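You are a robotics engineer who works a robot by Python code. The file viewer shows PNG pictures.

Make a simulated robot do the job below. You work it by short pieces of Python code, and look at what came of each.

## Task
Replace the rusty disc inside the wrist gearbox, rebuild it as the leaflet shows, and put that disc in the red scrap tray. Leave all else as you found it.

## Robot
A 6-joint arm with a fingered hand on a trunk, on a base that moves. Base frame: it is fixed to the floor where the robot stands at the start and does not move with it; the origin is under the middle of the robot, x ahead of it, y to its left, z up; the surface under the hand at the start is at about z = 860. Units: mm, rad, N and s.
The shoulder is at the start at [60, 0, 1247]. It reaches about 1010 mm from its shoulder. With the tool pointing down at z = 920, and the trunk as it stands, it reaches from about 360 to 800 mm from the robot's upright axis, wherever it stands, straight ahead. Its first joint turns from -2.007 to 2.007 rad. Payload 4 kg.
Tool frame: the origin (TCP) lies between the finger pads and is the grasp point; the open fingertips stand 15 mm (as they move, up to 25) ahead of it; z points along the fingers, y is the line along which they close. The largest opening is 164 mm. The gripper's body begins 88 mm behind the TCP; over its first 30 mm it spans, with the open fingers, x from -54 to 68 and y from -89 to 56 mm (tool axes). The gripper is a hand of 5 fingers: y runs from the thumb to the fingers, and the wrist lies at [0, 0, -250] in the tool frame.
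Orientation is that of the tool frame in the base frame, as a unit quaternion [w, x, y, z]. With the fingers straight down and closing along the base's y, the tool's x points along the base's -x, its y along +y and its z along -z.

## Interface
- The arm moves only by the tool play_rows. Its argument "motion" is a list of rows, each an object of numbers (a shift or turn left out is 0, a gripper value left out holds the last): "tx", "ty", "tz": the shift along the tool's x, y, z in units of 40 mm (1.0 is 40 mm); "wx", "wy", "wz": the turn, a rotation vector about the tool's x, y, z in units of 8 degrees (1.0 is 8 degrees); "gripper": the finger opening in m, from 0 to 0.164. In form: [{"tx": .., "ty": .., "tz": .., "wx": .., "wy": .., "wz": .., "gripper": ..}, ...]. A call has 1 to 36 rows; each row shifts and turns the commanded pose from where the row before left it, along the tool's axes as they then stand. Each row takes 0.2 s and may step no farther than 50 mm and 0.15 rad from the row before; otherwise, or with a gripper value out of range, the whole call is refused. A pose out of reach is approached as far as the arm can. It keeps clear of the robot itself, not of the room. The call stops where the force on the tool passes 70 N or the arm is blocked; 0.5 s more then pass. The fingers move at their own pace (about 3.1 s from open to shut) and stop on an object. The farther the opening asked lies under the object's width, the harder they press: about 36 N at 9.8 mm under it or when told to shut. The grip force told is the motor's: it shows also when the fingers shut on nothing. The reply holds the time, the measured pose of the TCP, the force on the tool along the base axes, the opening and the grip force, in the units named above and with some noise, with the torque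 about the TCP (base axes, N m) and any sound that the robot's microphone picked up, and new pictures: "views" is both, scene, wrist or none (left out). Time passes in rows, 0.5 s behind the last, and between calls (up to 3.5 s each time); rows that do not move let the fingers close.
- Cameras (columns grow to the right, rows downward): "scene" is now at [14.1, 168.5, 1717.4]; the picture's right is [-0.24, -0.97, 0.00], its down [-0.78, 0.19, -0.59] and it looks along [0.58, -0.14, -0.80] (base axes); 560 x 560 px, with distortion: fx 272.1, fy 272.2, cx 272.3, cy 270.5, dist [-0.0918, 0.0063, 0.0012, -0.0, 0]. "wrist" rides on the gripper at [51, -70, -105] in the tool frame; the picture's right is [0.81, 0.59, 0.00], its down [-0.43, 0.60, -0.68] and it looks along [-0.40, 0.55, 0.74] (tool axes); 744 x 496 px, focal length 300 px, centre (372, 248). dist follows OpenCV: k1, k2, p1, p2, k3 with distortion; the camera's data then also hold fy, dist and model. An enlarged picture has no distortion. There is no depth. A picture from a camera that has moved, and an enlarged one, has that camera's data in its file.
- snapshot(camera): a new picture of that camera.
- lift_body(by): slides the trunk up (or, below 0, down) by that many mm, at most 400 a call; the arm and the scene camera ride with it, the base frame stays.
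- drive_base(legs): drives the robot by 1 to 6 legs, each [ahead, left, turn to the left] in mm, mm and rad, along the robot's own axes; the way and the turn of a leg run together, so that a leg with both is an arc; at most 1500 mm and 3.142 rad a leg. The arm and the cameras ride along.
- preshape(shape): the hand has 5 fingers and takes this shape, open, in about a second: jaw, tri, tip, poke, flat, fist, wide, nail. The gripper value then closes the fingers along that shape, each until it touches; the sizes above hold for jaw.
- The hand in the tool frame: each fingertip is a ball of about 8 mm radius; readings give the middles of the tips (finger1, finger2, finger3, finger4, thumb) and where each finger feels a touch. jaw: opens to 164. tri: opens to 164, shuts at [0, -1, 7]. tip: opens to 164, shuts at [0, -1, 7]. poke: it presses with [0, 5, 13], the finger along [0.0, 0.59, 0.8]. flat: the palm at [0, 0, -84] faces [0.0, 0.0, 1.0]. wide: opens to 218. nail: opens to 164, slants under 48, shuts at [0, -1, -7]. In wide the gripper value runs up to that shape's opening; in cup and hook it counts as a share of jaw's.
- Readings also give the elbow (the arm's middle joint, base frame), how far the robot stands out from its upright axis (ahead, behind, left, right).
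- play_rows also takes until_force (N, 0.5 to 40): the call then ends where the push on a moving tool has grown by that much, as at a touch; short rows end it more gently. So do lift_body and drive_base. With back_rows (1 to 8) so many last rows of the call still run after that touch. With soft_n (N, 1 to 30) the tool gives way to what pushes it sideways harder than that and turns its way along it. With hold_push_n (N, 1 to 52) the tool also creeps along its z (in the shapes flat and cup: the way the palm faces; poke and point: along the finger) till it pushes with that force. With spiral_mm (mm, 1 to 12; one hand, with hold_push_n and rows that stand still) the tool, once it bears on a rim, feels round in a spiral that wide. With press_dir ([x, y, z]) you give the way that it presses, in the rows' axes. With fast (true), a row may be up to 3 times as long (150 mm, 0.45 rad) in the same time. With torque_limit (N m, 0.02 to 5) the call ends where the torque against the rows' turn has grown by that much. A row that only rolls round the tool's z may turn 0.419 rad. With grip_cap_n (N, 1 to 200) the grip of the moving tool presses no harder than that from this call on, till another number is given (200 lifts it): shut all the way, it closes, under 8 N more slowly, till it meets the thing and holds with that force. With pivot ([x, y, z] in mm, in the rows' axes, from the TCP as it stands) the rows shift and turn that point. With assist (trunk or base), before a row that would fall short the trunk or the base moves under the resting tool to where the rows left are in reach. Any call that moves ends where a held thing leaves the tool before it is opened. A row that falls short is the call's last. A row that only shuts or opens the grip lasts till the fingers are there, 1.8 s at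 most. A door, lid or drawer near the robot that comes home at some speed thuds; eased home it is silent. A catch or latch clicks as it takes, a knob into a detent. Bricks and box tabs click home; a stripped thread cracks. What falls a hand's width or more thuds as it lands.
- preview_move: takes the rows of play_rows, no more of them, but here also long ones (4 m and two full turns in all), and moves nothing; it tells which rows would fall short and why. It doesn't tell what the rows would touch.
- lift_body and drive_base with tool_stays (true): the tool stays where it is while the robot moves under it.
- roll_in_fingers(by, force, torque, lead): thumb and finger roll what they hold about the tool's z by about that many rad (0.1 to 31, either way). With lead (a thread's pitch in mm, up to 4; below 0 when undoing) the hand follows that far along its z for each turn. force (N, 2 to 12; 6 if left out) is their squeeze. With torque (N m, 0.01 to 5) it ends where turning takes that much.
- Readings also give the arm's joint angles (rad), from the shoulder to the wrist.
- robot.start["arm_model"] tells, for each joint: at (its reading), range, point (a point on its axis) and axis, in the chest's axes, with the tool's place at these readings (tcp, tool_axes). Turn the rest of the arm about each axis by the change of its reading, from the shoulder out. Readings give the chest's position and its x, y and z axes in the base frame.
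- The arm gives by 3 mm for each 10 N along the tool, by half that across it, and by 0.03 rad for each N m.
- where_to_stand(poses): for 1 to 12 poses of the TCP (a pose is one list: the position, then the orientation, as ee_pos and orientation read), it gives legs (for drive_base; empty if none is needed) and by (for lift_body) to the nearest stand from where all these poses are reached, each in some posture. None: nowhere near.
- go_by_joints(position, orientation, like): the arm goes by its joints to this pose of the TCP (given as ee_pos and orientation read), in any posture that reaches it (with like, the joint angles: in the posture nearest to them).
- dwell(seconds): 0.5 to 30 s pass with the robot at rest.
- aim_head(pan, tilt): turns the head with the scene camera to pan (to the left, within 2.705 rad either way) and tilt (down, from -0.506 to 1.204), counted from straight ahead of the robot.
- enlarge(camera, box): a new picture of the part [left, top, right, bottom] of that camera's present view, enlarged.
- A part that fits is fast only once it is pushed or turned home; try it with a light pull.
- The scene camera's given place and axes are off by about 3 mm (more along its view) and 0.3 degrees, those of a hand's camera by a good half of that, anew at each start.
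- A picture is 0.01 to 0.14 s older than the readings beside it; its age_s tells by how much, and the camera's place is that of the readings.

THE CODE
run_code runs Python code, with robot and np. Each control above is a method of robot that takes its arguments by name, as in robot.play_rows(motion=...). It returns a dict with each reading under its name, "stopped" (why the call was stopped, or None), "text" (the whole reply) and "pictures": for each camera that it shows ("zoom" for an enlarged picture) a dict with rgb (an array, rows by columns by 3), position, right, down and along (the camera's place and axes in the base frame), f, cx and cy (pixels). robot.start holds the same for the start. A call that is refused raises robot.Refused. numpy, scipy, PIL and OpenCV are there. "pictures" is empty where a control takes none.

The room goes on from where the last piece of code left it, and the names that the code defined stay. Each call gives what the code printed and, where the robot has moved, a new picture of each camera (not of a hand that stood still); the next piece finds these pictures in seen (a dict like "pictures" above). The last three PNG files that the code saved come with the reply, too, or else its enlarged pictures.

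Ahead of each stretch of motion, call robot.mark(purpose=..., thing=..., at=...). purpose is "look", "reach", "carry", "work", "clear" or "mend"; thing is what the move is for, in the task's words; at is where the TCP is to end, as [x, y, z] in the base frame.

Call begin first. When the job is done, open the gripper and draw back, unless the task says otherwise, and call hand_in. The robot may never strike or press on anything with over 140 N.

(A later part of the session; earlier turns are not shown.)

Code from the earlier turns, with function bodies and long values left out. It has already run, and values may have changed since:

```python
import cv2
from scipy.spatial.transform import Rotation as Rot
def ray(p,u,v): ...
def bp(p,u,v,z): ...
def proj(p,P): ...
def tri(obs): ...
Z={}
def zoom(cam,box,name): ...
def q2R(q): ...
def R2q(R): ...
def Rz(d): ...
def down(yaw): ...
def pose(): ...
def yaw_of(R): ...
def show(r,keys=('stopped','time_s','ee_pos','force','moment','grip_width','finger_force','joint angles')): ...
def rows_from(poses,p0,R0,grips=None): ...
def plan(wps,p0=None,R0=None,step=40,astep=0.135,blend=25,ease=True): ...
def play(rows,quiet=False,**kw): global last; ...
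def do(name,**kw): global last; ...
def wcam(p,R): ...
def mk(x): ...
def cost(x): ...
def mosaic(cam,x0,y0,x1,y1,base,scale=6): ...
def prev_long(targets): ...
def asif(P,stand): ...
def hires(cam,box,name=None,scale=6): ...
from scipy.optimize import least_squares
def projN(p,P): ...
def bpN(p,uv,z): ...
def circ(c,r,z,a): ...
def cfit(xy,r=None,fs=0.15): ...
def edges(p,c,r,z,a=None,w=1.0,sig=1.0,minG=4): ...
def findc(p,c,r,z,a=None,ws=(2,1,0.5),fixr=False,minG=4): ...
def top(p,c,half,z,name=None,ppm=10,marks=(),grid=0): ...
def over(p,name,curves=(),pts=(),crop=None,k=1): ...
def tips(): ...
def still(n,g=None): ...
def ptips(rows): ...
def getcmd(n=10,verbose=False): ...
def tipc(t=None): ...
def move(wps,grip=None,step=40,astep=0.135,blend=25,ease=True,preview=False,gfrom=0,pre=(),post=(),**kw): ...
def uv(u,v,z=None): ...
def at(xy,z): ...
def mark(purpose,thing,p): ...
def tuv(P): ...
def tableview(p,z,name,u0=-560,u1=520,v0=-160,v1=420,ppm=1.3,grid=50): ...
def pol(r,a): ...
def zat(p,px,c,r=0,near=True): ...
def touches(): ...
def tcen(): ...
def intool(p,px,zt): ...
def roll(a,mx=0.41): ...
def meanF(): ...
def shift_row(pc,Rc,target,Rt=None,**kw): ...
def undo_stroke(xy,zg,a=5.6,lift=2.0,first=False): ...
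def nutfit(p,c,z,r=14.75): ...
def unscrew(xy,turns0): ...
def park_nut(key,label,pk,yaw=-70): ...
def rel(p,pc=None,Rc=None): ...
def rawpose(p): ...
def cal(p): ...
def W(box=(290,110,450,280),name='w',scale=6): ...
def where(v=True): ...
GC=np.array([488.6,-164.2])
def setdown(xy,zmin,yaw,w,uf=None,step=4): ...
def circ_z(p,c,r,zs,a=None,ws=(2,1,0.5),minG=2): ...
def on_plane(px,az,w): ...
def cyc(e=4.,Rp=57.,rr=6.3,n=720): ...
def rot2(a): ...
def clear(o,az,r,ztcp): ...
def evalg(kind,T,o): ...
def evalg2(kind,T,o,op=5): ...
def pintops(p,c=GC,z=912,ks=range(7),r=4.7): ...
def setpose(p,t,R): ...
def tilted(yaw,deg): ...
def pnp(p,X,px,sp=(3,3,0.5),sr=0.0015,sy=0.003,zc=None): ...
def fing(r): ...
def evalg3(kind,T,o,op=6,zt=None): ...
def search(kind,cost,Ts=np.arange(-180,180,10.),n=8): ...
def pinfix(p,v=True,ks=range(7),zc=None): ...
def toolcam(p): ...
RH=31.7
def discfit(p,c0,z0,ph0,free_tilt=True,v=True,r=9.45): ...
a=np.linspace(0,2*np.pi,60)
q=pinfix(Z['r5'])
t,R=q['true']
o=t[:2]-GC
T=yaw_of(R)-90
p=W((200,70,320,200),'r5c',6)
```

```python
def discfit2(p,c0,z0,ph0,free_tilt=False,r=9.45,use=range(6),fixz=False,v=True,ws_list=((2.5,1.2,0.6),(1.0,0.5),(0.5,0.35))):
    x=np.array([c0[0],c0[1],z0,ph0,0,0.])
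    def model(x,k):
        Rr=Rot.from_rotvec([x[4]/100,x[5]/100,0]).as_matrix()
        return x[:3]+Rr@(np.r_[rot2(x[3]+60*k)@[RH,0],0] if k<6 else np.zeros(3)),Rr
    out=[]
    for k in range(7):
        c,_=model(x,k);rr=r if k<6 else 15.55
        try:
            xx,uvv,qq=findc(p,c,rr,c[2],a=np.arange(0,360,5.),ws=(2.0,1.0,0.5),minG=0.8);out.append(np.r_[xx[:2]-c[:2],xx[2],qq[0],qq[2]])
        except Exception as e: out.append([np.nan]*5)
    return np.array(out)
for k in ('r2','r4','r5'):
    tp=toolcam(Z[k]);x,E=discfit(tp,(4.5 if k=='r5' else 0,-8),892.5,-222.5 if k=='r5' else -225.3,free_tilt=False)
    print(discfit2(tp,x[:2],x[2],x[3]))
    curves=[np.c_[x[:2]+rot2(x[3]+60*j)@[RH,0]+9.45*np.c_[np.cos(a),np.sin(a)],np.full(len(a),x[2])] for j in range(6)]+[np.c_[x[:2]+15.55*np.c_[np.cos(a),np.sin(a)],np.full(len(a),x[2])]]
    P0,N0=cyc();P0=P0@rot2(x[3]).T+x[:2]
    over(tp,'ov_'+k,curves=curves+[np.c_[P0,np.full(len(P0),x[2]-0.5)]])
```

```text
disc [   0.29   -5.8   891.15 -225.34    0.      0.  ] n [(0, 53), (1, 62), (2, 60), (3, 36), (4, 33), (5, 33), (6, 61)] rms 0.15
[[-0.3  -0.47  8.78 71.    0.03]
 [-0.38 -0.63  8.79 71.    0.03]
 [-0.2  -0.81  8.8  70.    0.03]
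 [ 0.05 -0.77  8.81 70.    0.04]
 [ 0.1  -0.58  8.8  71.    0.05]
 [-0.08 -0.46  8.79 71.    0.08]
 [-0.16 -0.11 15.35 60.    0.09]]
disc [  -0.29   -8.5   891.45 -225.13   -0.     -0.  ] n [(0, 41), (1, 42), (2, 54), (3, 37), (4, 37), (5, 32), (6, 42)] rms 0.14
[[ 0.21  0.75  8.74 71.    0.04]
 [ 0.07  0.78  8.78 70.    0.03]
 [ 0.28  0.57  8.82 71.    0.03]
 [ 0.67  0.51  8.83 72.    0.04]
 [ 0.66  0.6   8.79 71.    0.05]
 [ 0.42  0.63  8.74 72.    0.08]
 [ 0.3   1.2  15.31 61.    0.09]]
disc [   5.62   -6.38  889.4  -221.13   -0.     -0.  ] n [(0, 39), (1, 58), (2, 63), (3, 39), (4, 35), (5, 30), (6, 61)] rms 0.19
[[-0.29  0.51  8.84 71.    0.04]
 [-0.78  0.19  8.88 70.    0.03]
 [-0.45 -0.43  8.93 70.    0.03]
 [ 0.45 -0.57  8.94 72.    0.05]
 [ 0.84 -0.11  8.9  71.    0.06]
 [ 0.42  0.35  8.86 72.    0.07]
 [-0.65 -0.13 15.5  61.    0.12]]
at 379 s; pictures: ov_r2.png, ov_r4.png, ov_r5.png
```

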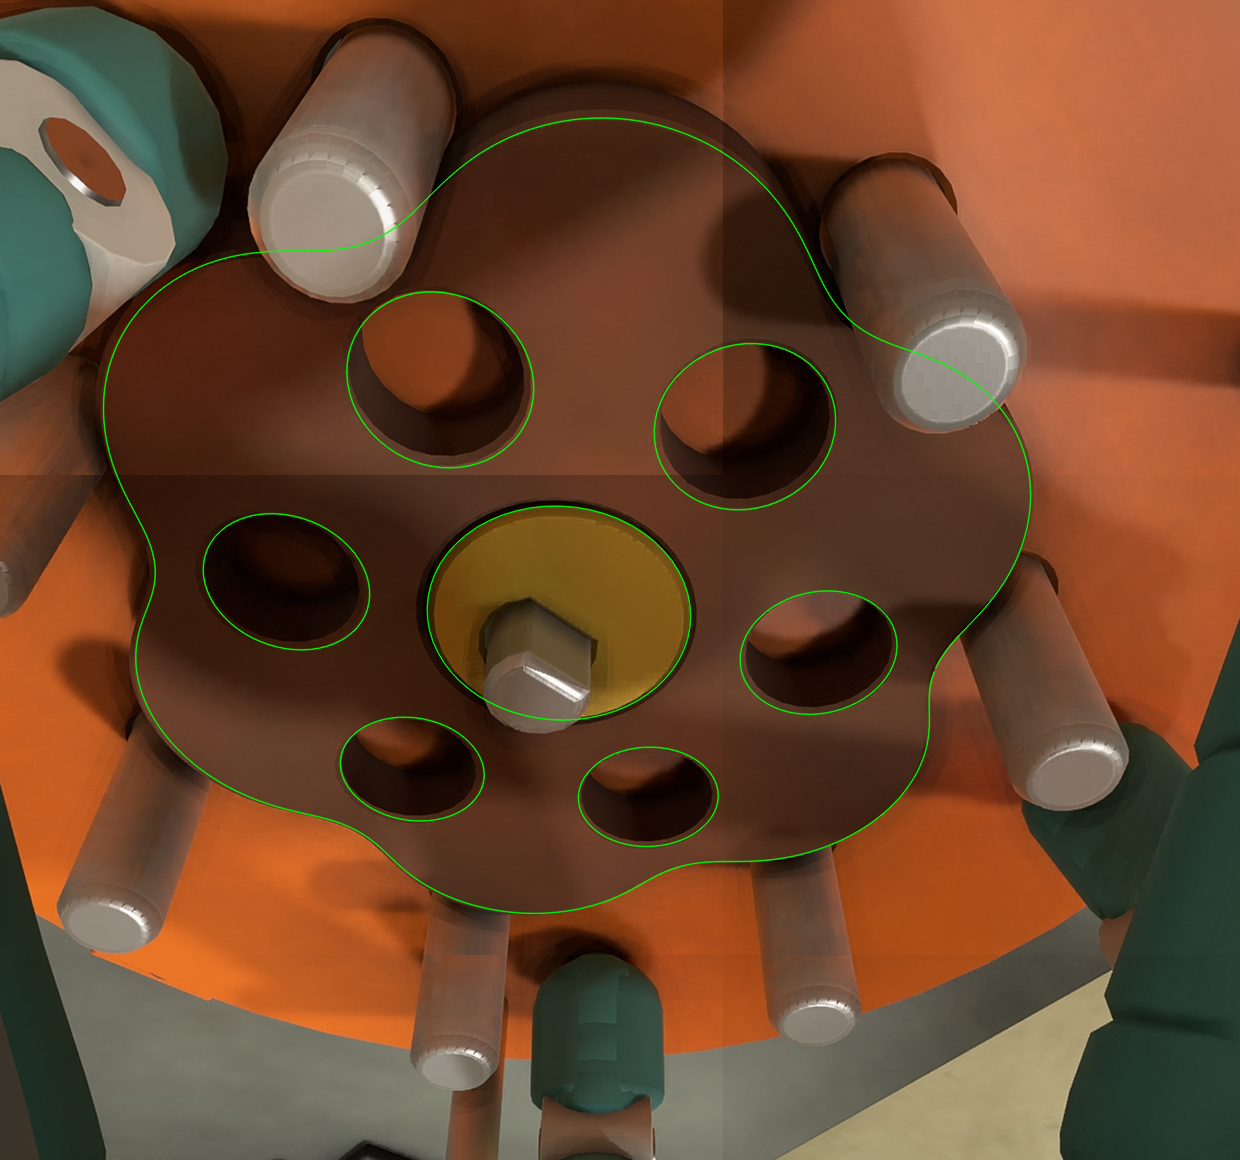

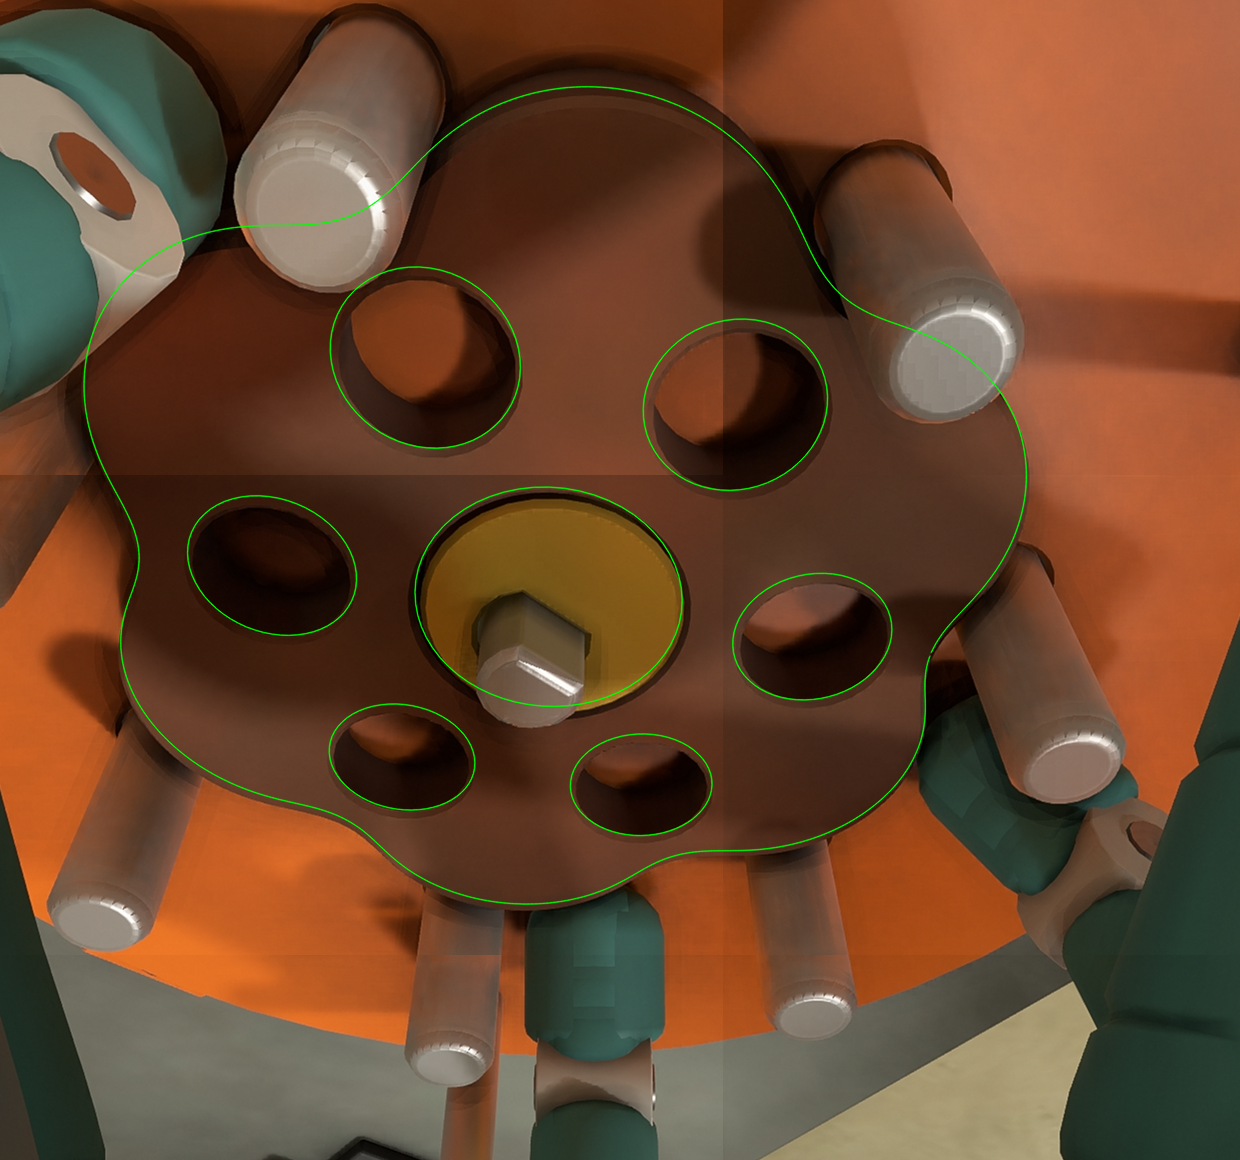

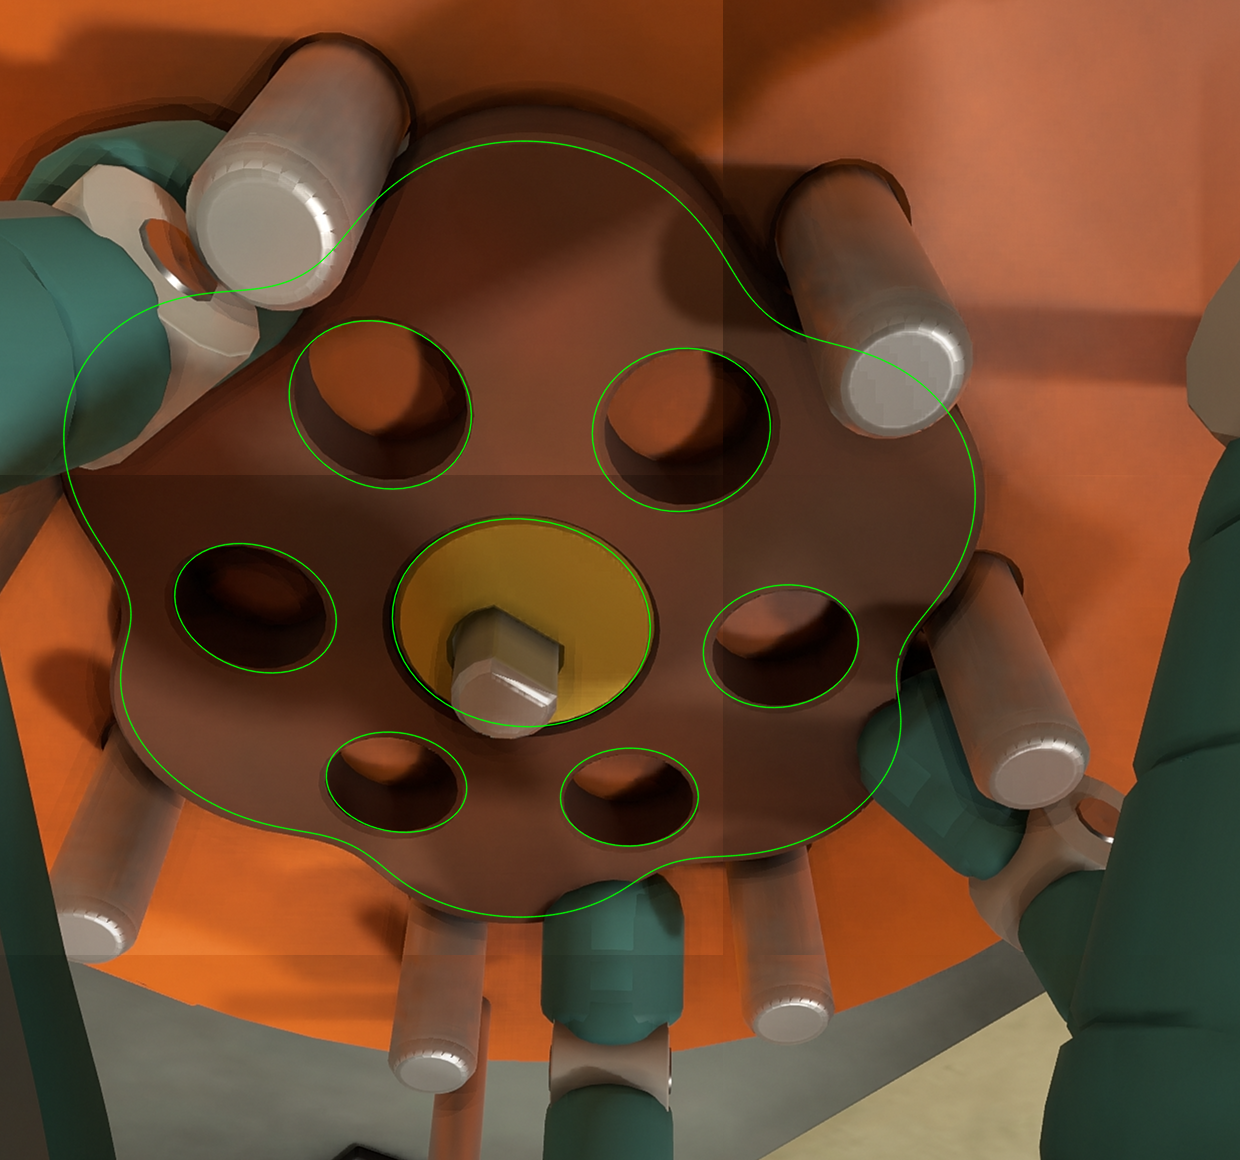

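```python
def dfit(p,c0,z0,ph0,free_tilt=True,r=8.8,v=True,use=range(6),nmin=40,name=None,minG=0.8,ws0=(2.5,1.2,0.5)):
    """six holes of a disc, free radius -> [cx,cy,z of the edge seen,hole az,tilt x,tilt y,r]"""
    x=np.array([c0[0],c0[1],z0,ph0,0,0.,r])
    def model(x,k):
        Rr=Rot.from_rotvec([x[4]/100,x[5]/100,0]).as_matrix()
        return x[:3]+Rr@np.r_[rot2(x[3]+60*k)@[RH,0],0],Rr
    for it,ws in enumerate((ws0,(1.0,0.5),(0.45,0.3))):
        E=[]
        for k in use:
            c,_=model(x,k)
            try:
                xx,uvv,q=findc(p,c,x[6],c[2],a=np.arange(0,360,5.),ws=ws,minG=minG)
                if q[0]>=nmin and 8.2<xx[2]<10: E.append((k,uvv))
            except Exception: pass
        def f(x):
            out=[]
            for k,uvv in E:
                c,Rr=model(x,k);d=p['along']+((uvv[:,0]-p['cx'])/p['f'])[:,None]*p['right']+((uvv[:,1]-p['cy'])/p['f'])[:,None]*p['down']
                n=Rr[:,2];P=p['position']+d*(((c-p['position'])@n)/(d@n))[:,None];out.append(np.linalg.norm(P-c,axis=1)-x[6])
            return np.r_[np.concatenate(out),x[4:6]*(0.05 if free_tilt else 30)]
        s=least_squares(f,x,loss='cauchy',f_scale=0.15);x=s.x
    if v: print('disc',x,'n',[(k,len(u)) for k,u in E],'med %.3f'%np.median(np.abs(s.fun)))
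    if name: over(p,name,curves=[model(x,k)[0]+x[6]*np.c_[np.cos(a),np.sin(a),0*a]@model(x,k)[1].T for k in range(6)])
    return x
XR={}
for k in ('r1','r2','r3','r4','r5'):
    tp=toolcam(Z[k]);XR[k]=dfit(tp,(4.5 if k=='r5' else 0,-7.5),(854 if k=='r1' else 892.5),-222.5 if k=='r5' else -225.3)
x=XR['r5'];P0,N0=cyc();P0=P0@rot2(x[3]).T+x[:2]
for nm,t_,c_ in zip(('f2','f3','th'),tips()[[1,2,4]],np.array([touches()[i] for i in (1,2,4)])):
    f_=lambda w:-cv2.pointPolygonTest(P0.astype(np.float32),(float(-w[0]),float(w[1])),True)
    print(nm,'middle out %.1f  z %.1f | touch out %.1f z %.1f'%(f_(t_),900-t_[2]-x[2],f_(c_),900-c_[2]-x[2]))
tp=toolcam(Z['b3']);dfit(tp,(6,-3.3),898,19.2,r=9.4)
```

```text
disc [  -0.38   -7.32  853.61 -225.48   -0.35   -0.08    8.73] n [(0, 72), (1, 71), (2, 72), (3, 69), (4, 70), (5, 70)] med 0.020
disc [  -0.24   -6.88  891.99 -225.4    -0.25   -0.1     8.73] n [(0, 71), (1, 72), (2, 70), (3, 72), (4, 72), (5, 71)] med 0.024
disc [  -0.58   -8.11  892.83 -225.43   -1.05   -0.25    8.73] n [(0, 72), (1, 70), (2, 71), (3, 71), (4, 72), (5, 72)] med 0.023
disc [  -0.37   -8.33  892.41 -225.41   -1.14   -0.29    8.73] n [(0, 72), (1, 72), (2, 71), (3, 72), (4, 71), (5, 72)] med 0.023
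disc [   4.44   -7.6   891.69 -221.93   -0.96   -0.72    8.73] n [(0, 71), (1, 71), (2, 70), (3, 72), (4, 71), (5, 70)] med 0.020
f2 middle out 1.6  z 2.3 | touch out -1.5 z -1.8
f3 middle out -0.4  z 1.3 | touch out -2.1 z -1.6
th middle out 1.9  z 1.1 | touch out 0.1 z 0.3
disc [  5.16  -3.97 898.93  19.34  -0.42   1.47   8.75] n [(0, 72), (1, 48), (2, 40), (3, 53), (4, 69), (5, 71)] med 0.128
at 379 s; pictures: none, as the robot has not moved
```

```python
x=XR['r5'];t,R=q['true'];yw=yaw_of(R)
cR=t[:2]+rot2(yw)@x[:2];phR=x[3]+yw
print('rusty now',cR-GC,phR)
x4=XR['r2'];q2=pinfix(Z['r2']);t2,R2=q2['true'];print('rusty before',t2[:2]+rot2(yaw_of(R2))@x4[:2]-GC,x4[3]+yaw_of(R2))
P0,N0=cyc()
def evalr(c,ph,T,o,off=7,zt=894,ro=68):
    P=(P0+off*N0)@rot2(ph).T+c;N=N0@rot2(ph).T;rs=[];ang=[];cl=[]
    for az in (T,T+144,T-144):
        e=rot2(az)[:,0];n=rot2(az)[:,1];d=P-o;l=d@n;m=np.where((d@e>0)&(np.sign(l)!=np.sign(np.roll(l,-1))))[0][0]
        rs.append(d[m]@e);ang.append(np.degrees(np.arctan2(N[m]@n,N[m]@e)))
        cl.append(np.min([clear(o,az,rr,zt) for rr in (rs[-1]-3,rs[-1],max(ro,rs[-1]))],0))
    return np.array(rs),np.array(ang),np.array(cl)
for T in (-36,-34.4,-33,-31.5):
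  for o in ((-6.2,1.0),(-5.3,2.2),(-4.5,3.4),(-4,1)):
    rs,ang,cl=evalr(np.array([-1.0,-3.9]),phR,T,np.array(o));print(T,o,rs,ang,cl[:,0],cl[:2,1])
```

```text
rusty now [-1.23 -2.02] -167.01750654072418
pinfix n=6 rms 0.16 [ 482.38 -163.99  897.23] rel [-6.22  0.21] yaw 55.34 tilt [0.05 0.25] moved [ 1.41 -1.45 -0.32]
rusty before [-0.7 -3.9] -170.0619515373524
-36 (-6.2, 1.0) [65.29 54.75 54.71] [-19.94  11.21   9.12] [3.85 2.   5.11] [14.19  2.36]
-36 (-5.3, 2.2) [65.66 54.02 55.8 ] [-17.57   9.76   6.35] [5.4  0.79 6.32] [12.8   0.95]
-36 (-4.5, 3.4) [66.22 53.34 56.72] [-13.82   6.83   3.52] [ 6.91 -0.33  7.52] [11.5  -0.35]
-36 (-4, 1) [63.9  55.78 56.91] [-17.57   6.83   9.12] [ 5.19 -0.07  5.11] [12.36  0.62]
-34.4 (-6.2, 1.0) [65.88 54.27 54.48] [-17.95  13.92  10.24] [5.68 3.47 3.65] [12.23  4.41]
-34.4 (-5.3, 2.2) [66.18 53.76 55.62] [-15.42  11.06   7.52] [7.23 2.24 4.84] [10.86  3.01]
-34.4 (-4.5, 3.4) [66.65 53.14 56.61] [-11.47   8.16   4.75] [8.74 1.1  6.03] [9.58 1.72]
-34.4 (-4, 1) [64.43 55.45 56.68] [-15.42   9.61  10.24] [6.98 1.42 3.59] [10.37  2.62]
-33 (-6.2, 1.0) [66.43 54.09 54.22] [-15.52  13.94  11.49] [7.32 4.75 2.37] [10.57  6.23]
-33 (-5.3, 2.2) [66.65 53.46 55.42] [-12.87  12.52   8.84] [8.85 3.5  3.55] [9.21 4.84]
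-33 (-4.5, 3.4) [66.9  52.9  56.46] [-10.16   9.66   6.12] [10.31  2.34  4.72] [7.96 3.55]
-33 (-4, 1) [64.75 55.32 56.42] [-14.21   9.66  11.49] [8.52 2.73 2.26] [8.67 4.41]
-31.5 (-6.2, 1.0) [66.76 53.53 53.95] [-14.37  16.62  12.56] [9.01 6.1  1.01] [8.84 8.19]
-31.5 (-5.3, 2.2) [66.93 53.13 55.19] [-11.66  13.85   9.99] [10.53  4.83  2.16] [7.51 6.81]
-31.5 (-4.5, 3.4) [67.22 52.64 56.19] [-7.47 11.02  8.67] [9.47 3.67 3.29] [6.3  5.53]
-31.5 (-4, 1) [65.19 54.9  56.14] [-11.66  12.44  12.56] [10.2   4.1   0.84] [6.9  6.34]
at 379 s; pictures: none, as the robot has not moved
```

```python
tL=np.array([483.2,-160.8]);YL=55.7
mark('mend','rusty disc',at(tL,897))
play([{'gripper':0.124}],grip_cap_n=5)
move([(at(tL,898.5),down(YL))],step=4,post=still(1))
print(tips())
p=W((220,60,530,350),'r6',4)
q=pinfix(p)
x=dfit(toolcam(p),(0,-7.5),891,-224)
t,R=q['true'];yw=yaw_of(R);print('rusty',t[:2]+rot2(yw)@x[:2]-GC,x[3]+yw)
```

```text
{'stopped': None, 'time_s': 381.4, 'ee_pos': [478.8, -164.2, 899.4], 'force': [-0.5, -0.7, -0.1], 'moment': [0.02, 0.02, 0.0], 'grip_width': 126.1, 'finger_force': 0.0, 'joint angles': [0.058, 0.548, 0.0, 2.321, -0.005, 0.283, -2.909]} yaw 54.8 zaxis [  -1.     0.2 -100. ]
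   > mean force: [-1.54, -1.45, 3.46]
   > joints allow a turn about the tool's z of: [5.934, 0.0]
   > stops so far: 1, the hardest at 105 N
{'stopped': None, 'time_s': 382.2, 'ee_pos': [483.0, -161.0, 899.3], 'force': [1.1, -0.5, 0.1], 'moment': [0.01, -0.01, 0.04], 'grip_width': 124.8, 'finger_force': 0.0, 'joint angles': [0.051, 0.546, 0.0, 2.318, 0.017, 0.281, -2.939]} yaw 55.5 zaxis [  -0.3    0.5 -100. ]
   > joints allow a turn about the tool's z of: [5.934, 0.0]
   > stops so far: 1, the hardest at 105 N
[[ 112.6  -38.2  -11.7]
 [  40.9   56.9    6. ]
 [ -40.5   57.6    6.9]
 [-113.2  -36.6  -11.1]
 [   0.   -69.3    6.6]]
pinfix n=5 rms 0.13 [ 482.69 -161.47  897.78] rel [-5.91  2.73] yaw 55.57 tilt [-0.28  0.52] moved [-0.82 -1.81 -0.97]
disc [  -1.35   -6.29  890.85 -222.77   -0.62   -0.09    8.73] n [(0, 71), (1, 71), (2, 70), (3, 71), (4, 70), (5, 72)] med 0.017
rusty [-1.48 -1.94] -167.20476085500619
at 382 s; pictures: scene, wrist, r6.png
```

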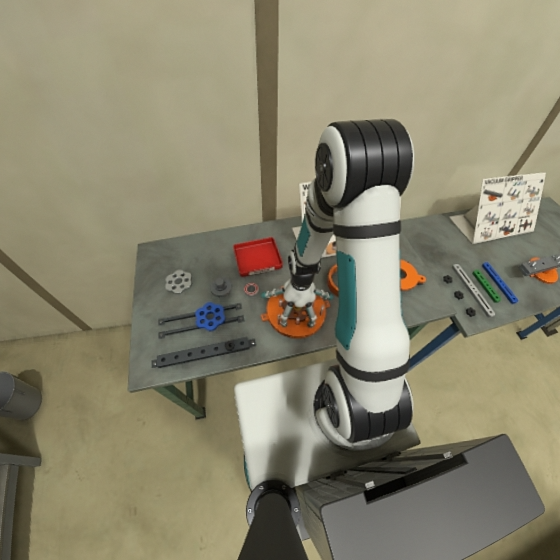

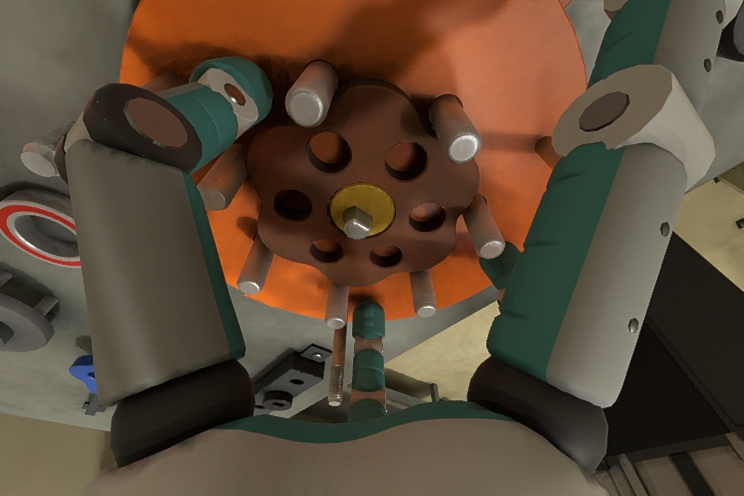

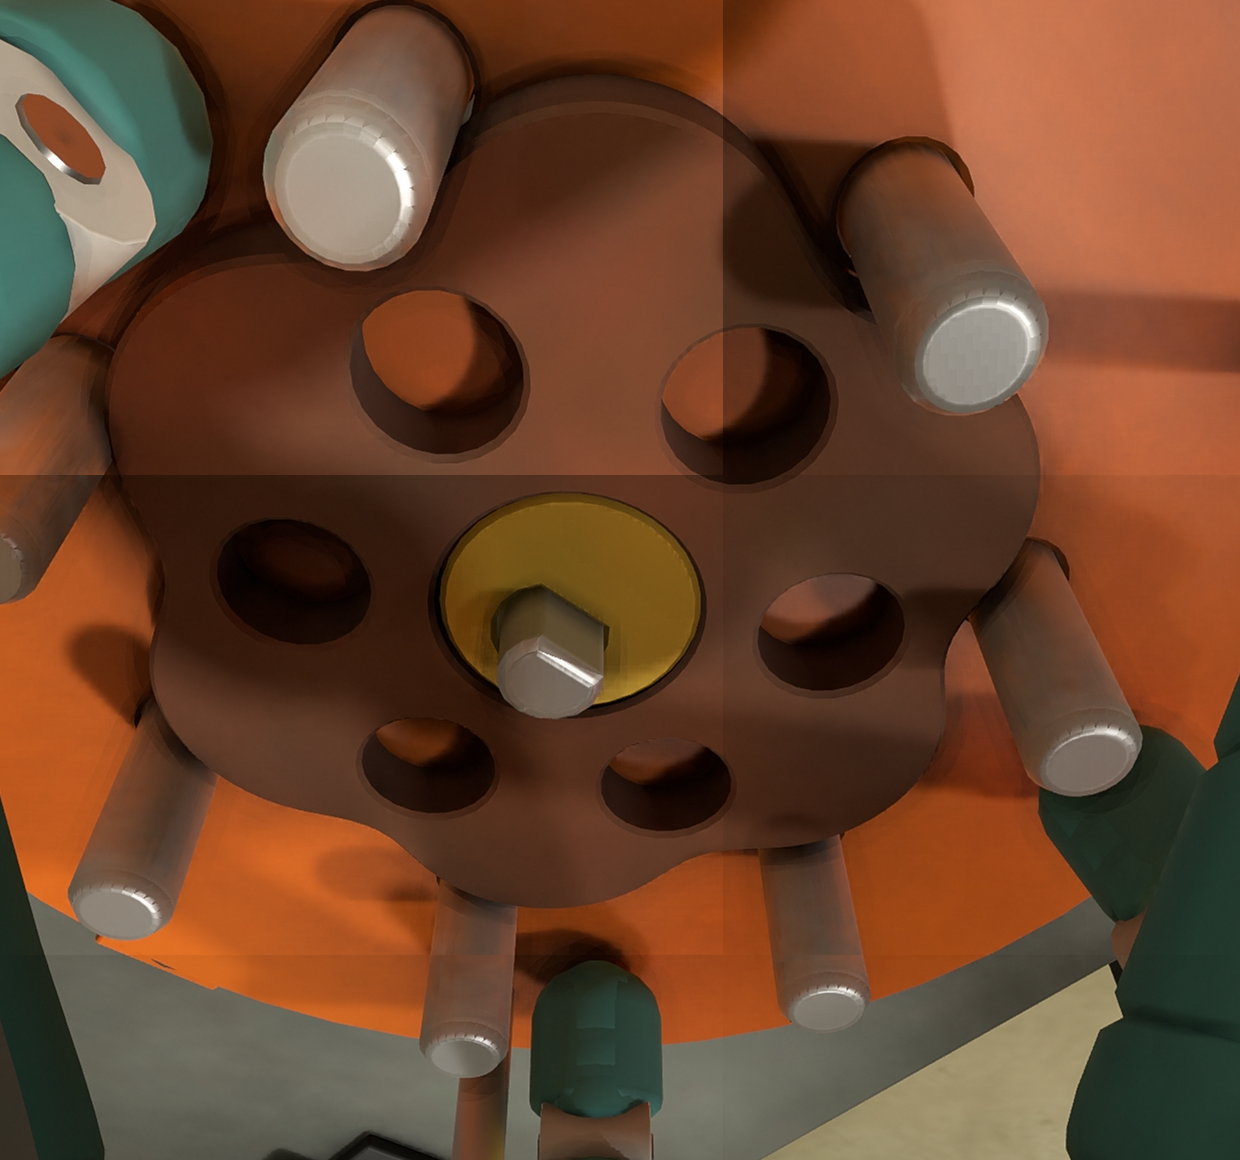

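```python
mark('mend','rusty disc',at(tL,893))
play([{'tz':1.2/40,'gripper':0.101},{'gripper':0.101},{'gripper':0.101}]+still(3),grip_cap_n=4)
print(tips())
p=W((220,60,530,350),'r7',4)
x=dfit(toolcam(p),(-1,-6.5),892,-223)
```

```text
{'stopped': None, 'time_s': 383.9, 'ee_pos': [484.7, -161.8, 897.9], 'force': [0.7, -2.3, 0.0], 'moment': [0.02, -0.02, -0.02], 'grip_width': 97.3, 'finger_force': 1.6, 'joint angles': [0.049, 0.55, 0.0, 2.316, 0.016, 0.279, -2.937]} yaw 55.5 zaxis [  -0.3    0.5 -100. ]
   > mean force: [0.68, -0.9, 0.17]
   > touch: [-, [27.6, 38.8, 7.3], [-28.5, 35.3, 7.3], -, [-0.1, -57.3, 7.0]]
   > joints allow a turn about the tool's z of: [5.934, 0.0]
   > stops so far: 1, the hardest at 105 N
[[ 101.1  -32.9   -0.8]
 [  30.5   43.3    6.5]
 [ -30.8   42.7    7.3]
 [-101.5  -32.9   -1.3]
 [  -0.6  -59.2    7.1]]
disc [  -1.93   -5.07  891.49 -222.55   -0.51   -0.07    8.73] n [(0, 71), (1, 70), (2, 71), (3, 72), (4, 70), (5, 71)] med 0.016
at 384 s; pictures: scene, wrist, r7.png
```

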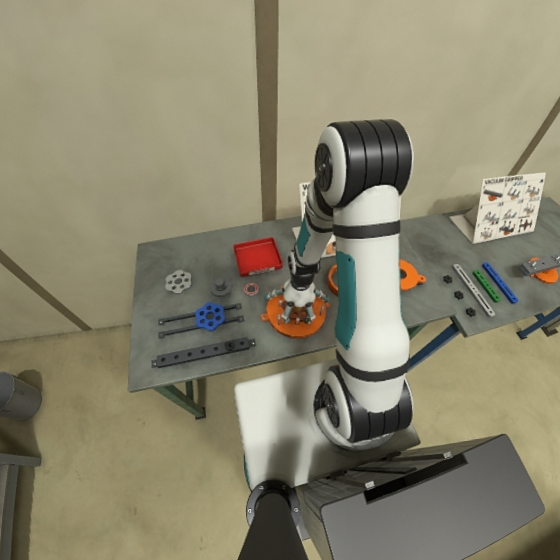

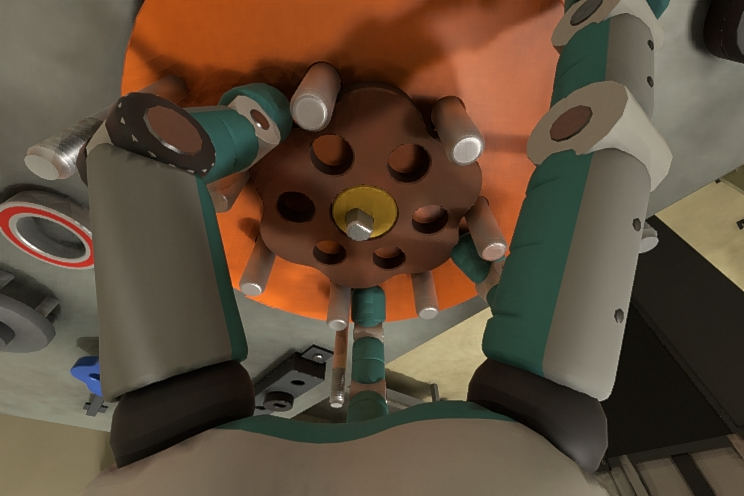

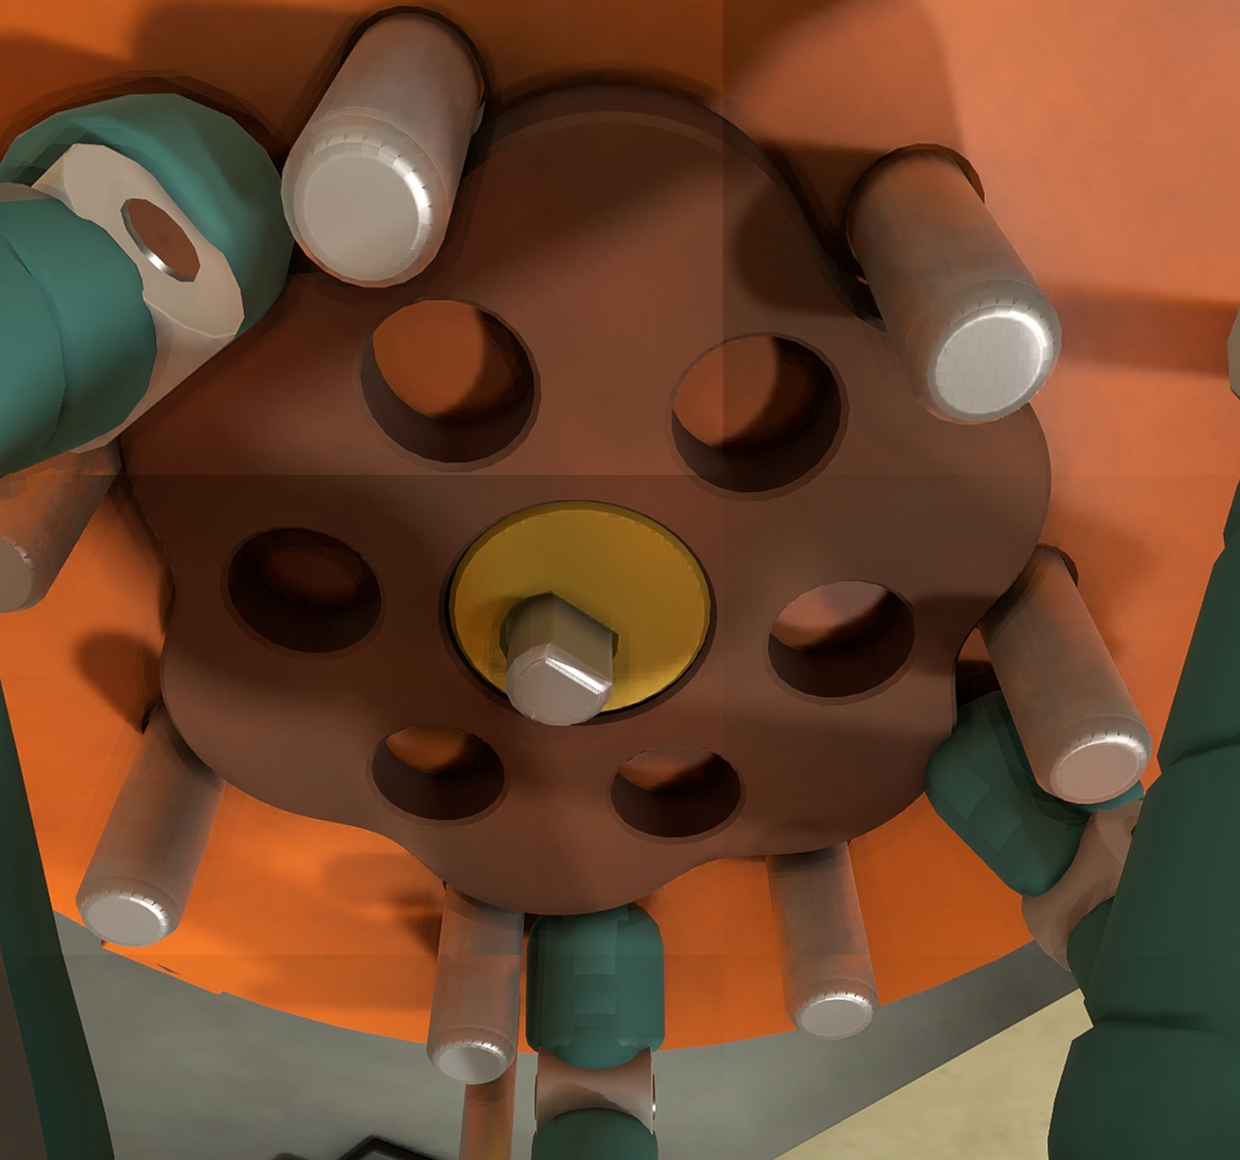

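```python
play([{'tz':1.7/40}]*3+still(2),until_force=25)
print(tips())
p=W((220,60,530,350),'r8',4)
x=dfit(toolcam(p),(-1.5,-5.5),893,-222.6)
def tipout(x,sel=(1,2,4),lobe=0):
    P0,N0=cyc();P0=P0@rot2(x[3]+lobe).T+x[:2];T=tips();C=touches()
    for i in sel:
        f_=lambda w:-cv2.pointPolygonTest(P0.astype(np.float32),(float(-w[0]),float(w[1])),True)
        zt=lambda w:x[2]+0.72+(x[4]*(w[1]-x[1])-x[5]*(-w[0]-x[0]))/100
        s='%d middle out %.1f above top %.1f'%(i,f_(T[i]),900-T[i][2]-zt(T[i]))
        if C[i] is not None: s+=' | touch out %.1f above top %.1f'%(f_(C[i]),900-C[i][2]-zt(C[i]))
        print(s)
tipout(x)
```

```text
{'stopped': None, 'time_s': 385.2, 'ee_pos': [484.3, -159.9, 896.5], 'force': [0.5, -2.7, 14.0], 'moment': [0.19, 0.29, -0.09], 'grip_width': 97.9, 'finger_force': 0.6, 'joint angles': [0.045, 0.555, 0.0, 2.313, 0.005, 0.278, -2.92]} yaw 55.4 zaxis [  -0.5    0.4 -100. ]
   > mean force: [0.73, -2.85, 14.18]
   > touch: [-, [30.9, 43.3, 15.2], [-32.1, 41.5, 15.1], -, [-1.1, -60.8, 9.9]]
   > joints allow a turn about the tool's z of: [5.934, 0.0]
   > stops so far: 1, the hardest at 105 N
[[ 106.8  -35.    -4.7]
 [  31.6   41.5    5.4]
 [ -31.5   43.4    6. ]
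 [-106.4  -34.6   -4.5]
 [  -0.1  -61.4    7.2]]
disc [  -2.17   -5.56  892.52 -222.48   -0.56   -0.42    8.73] n [(0, 71), (1, 70), (2, 70), (3, 72), (4, 71), (5, 72)] med 0.017
1 middle out 3.2 above top 1.7 | touch out 3.9 above top -8.1
2 middle out 5.4 above top 0.9 | touch out 4.0 above top -8.2
4 middle out 3.8 above top -0.8 | touch out 2.9 above top -3.5
at 385 s; pictures: scene, wrist, r8.png
```

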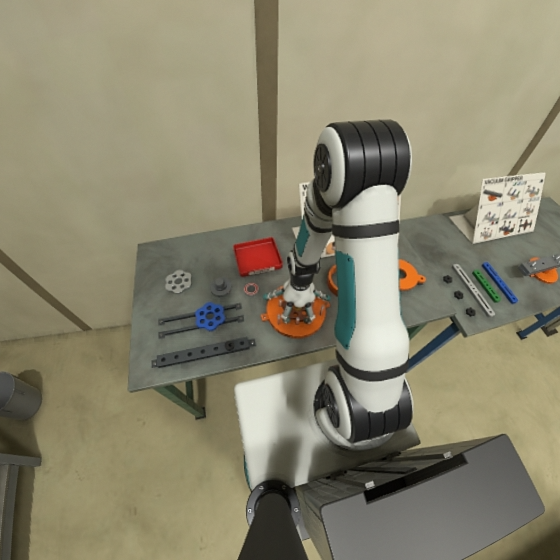

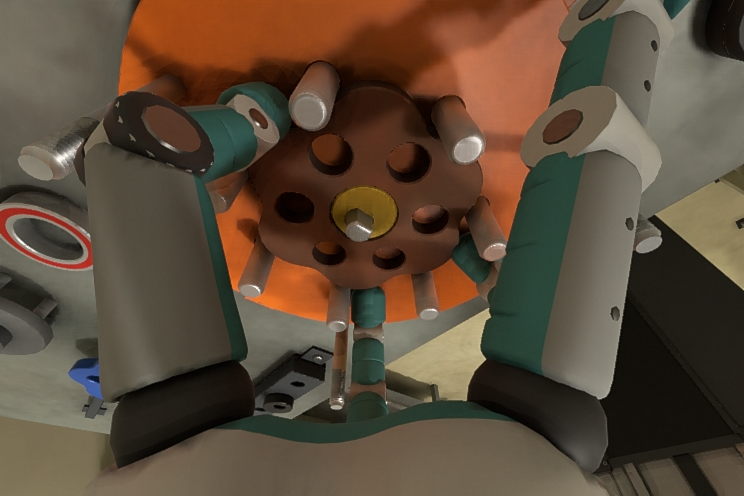

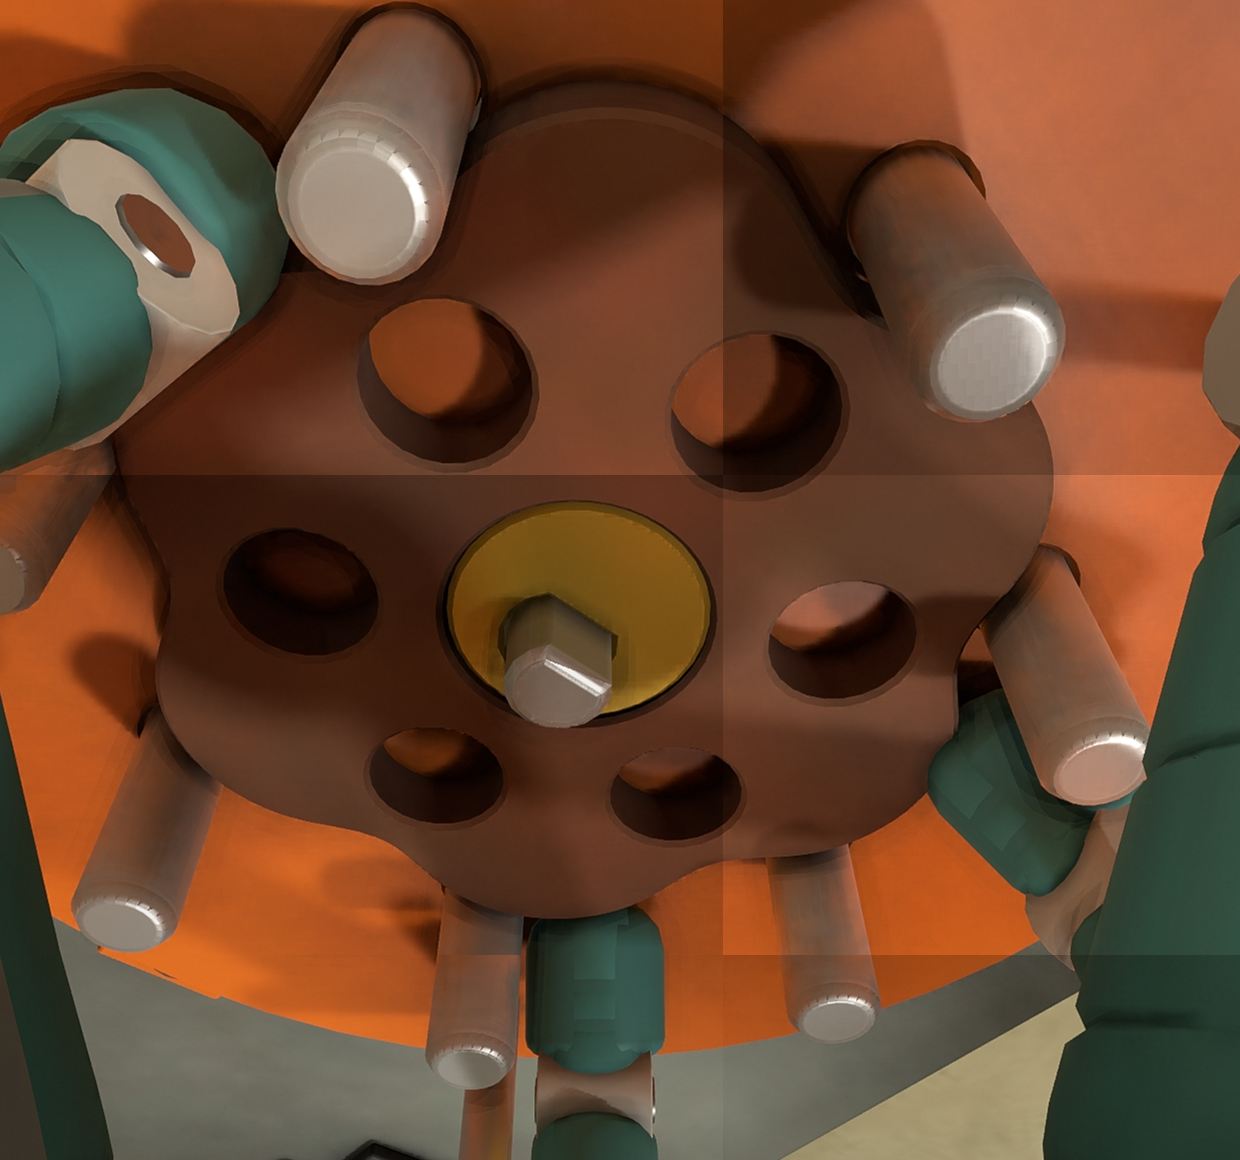

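```python
play([{'tz':-1.2/40}]*3+still(2))
play([{'gripper':0.0}]+still(4),grip_cap_n=7)
print(tips())
p=W((220,60,530,350),'r9',4)
x=dfit(toolcam(p),(-1.5,-5.5),892.5,-222.6)
tipout(x)
```

```text
{'stopped': None, 'time_s': 386.3, 'ee_pos': [483.4, -160.6, 897.4], 'force': [0.7, -1.2, 3.1], 'moment': [0.0, 0.12, 0.0], 'grip_width': 98.0, 'finger_force': 0.7, 'joint angles': [0.047, 0.552, 0.0, 2.316, -0.003, 0.276, -2.915]} yaw 55.7 zaxis [  -0.2   -0.1 -100. ]
   > mean force: [0.75, -0.85, 3.08]
   > touch: [-, [31.2, 42.6, 13.8], -, -, [-1.1, -56.5, 6.9]]
   > joints allow a turn about the tool's z of: [5.934, 0.0]
   > stops so far: 1, the hardest at 105 N
{'stopped': None, 'time_s': 387.8, 'ee_pos': [482.2, -162.5, 898.1], 'force': [-3.0, -6.1, 4.8], 'moment': [0.0, -0.01, -0.22], 'grip_width': 90.9, 'finger_force': 7.2, 'joint angles': [0.051, 0.552, 0.0, 2.318, 0.007, 0.274, -2.925]} yaw 55.3 zaxis [  -0.2    0.4 -100. ]
   > mean force: [-0.85, -3.94, 2.76]
   > touch: [-, [27.2, 38.3, 6.2], [-29.8, 37.8, 9.1], -, [-0.7, -54.4, 5.6]]
   > joints allow a turn about the tool's z of: [5.934, 0.0]
   > stops so far: 1, the hardest at 105 N
[[ 93.6 -29.5   2.8]
 [ 28.8  39.7   6.2]
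 [-28.6  40.7   6.3]
 [-96.4 -30.    2.4]
 [ -0.2 -56.7   5.8]]
disc [   0.03   -5.1   892.32 -219.95   -0.33   -0.28    8.73] n [(0, 71), (1, 72), (2, 71), (3, 72), (4, 72), (5, 71)] med 0.023
1 middle out 0.5 above top 1.0 | touch out -1.6 above top 1.0
2 middle out 0.1 above top 0.7 | touch out -2.1 above top -2.1
4 middle out 1.6 above top 1.0 | touch out -0.7 above top 1.2
at 388 s; pictures: scene, wrist, r9.png
```

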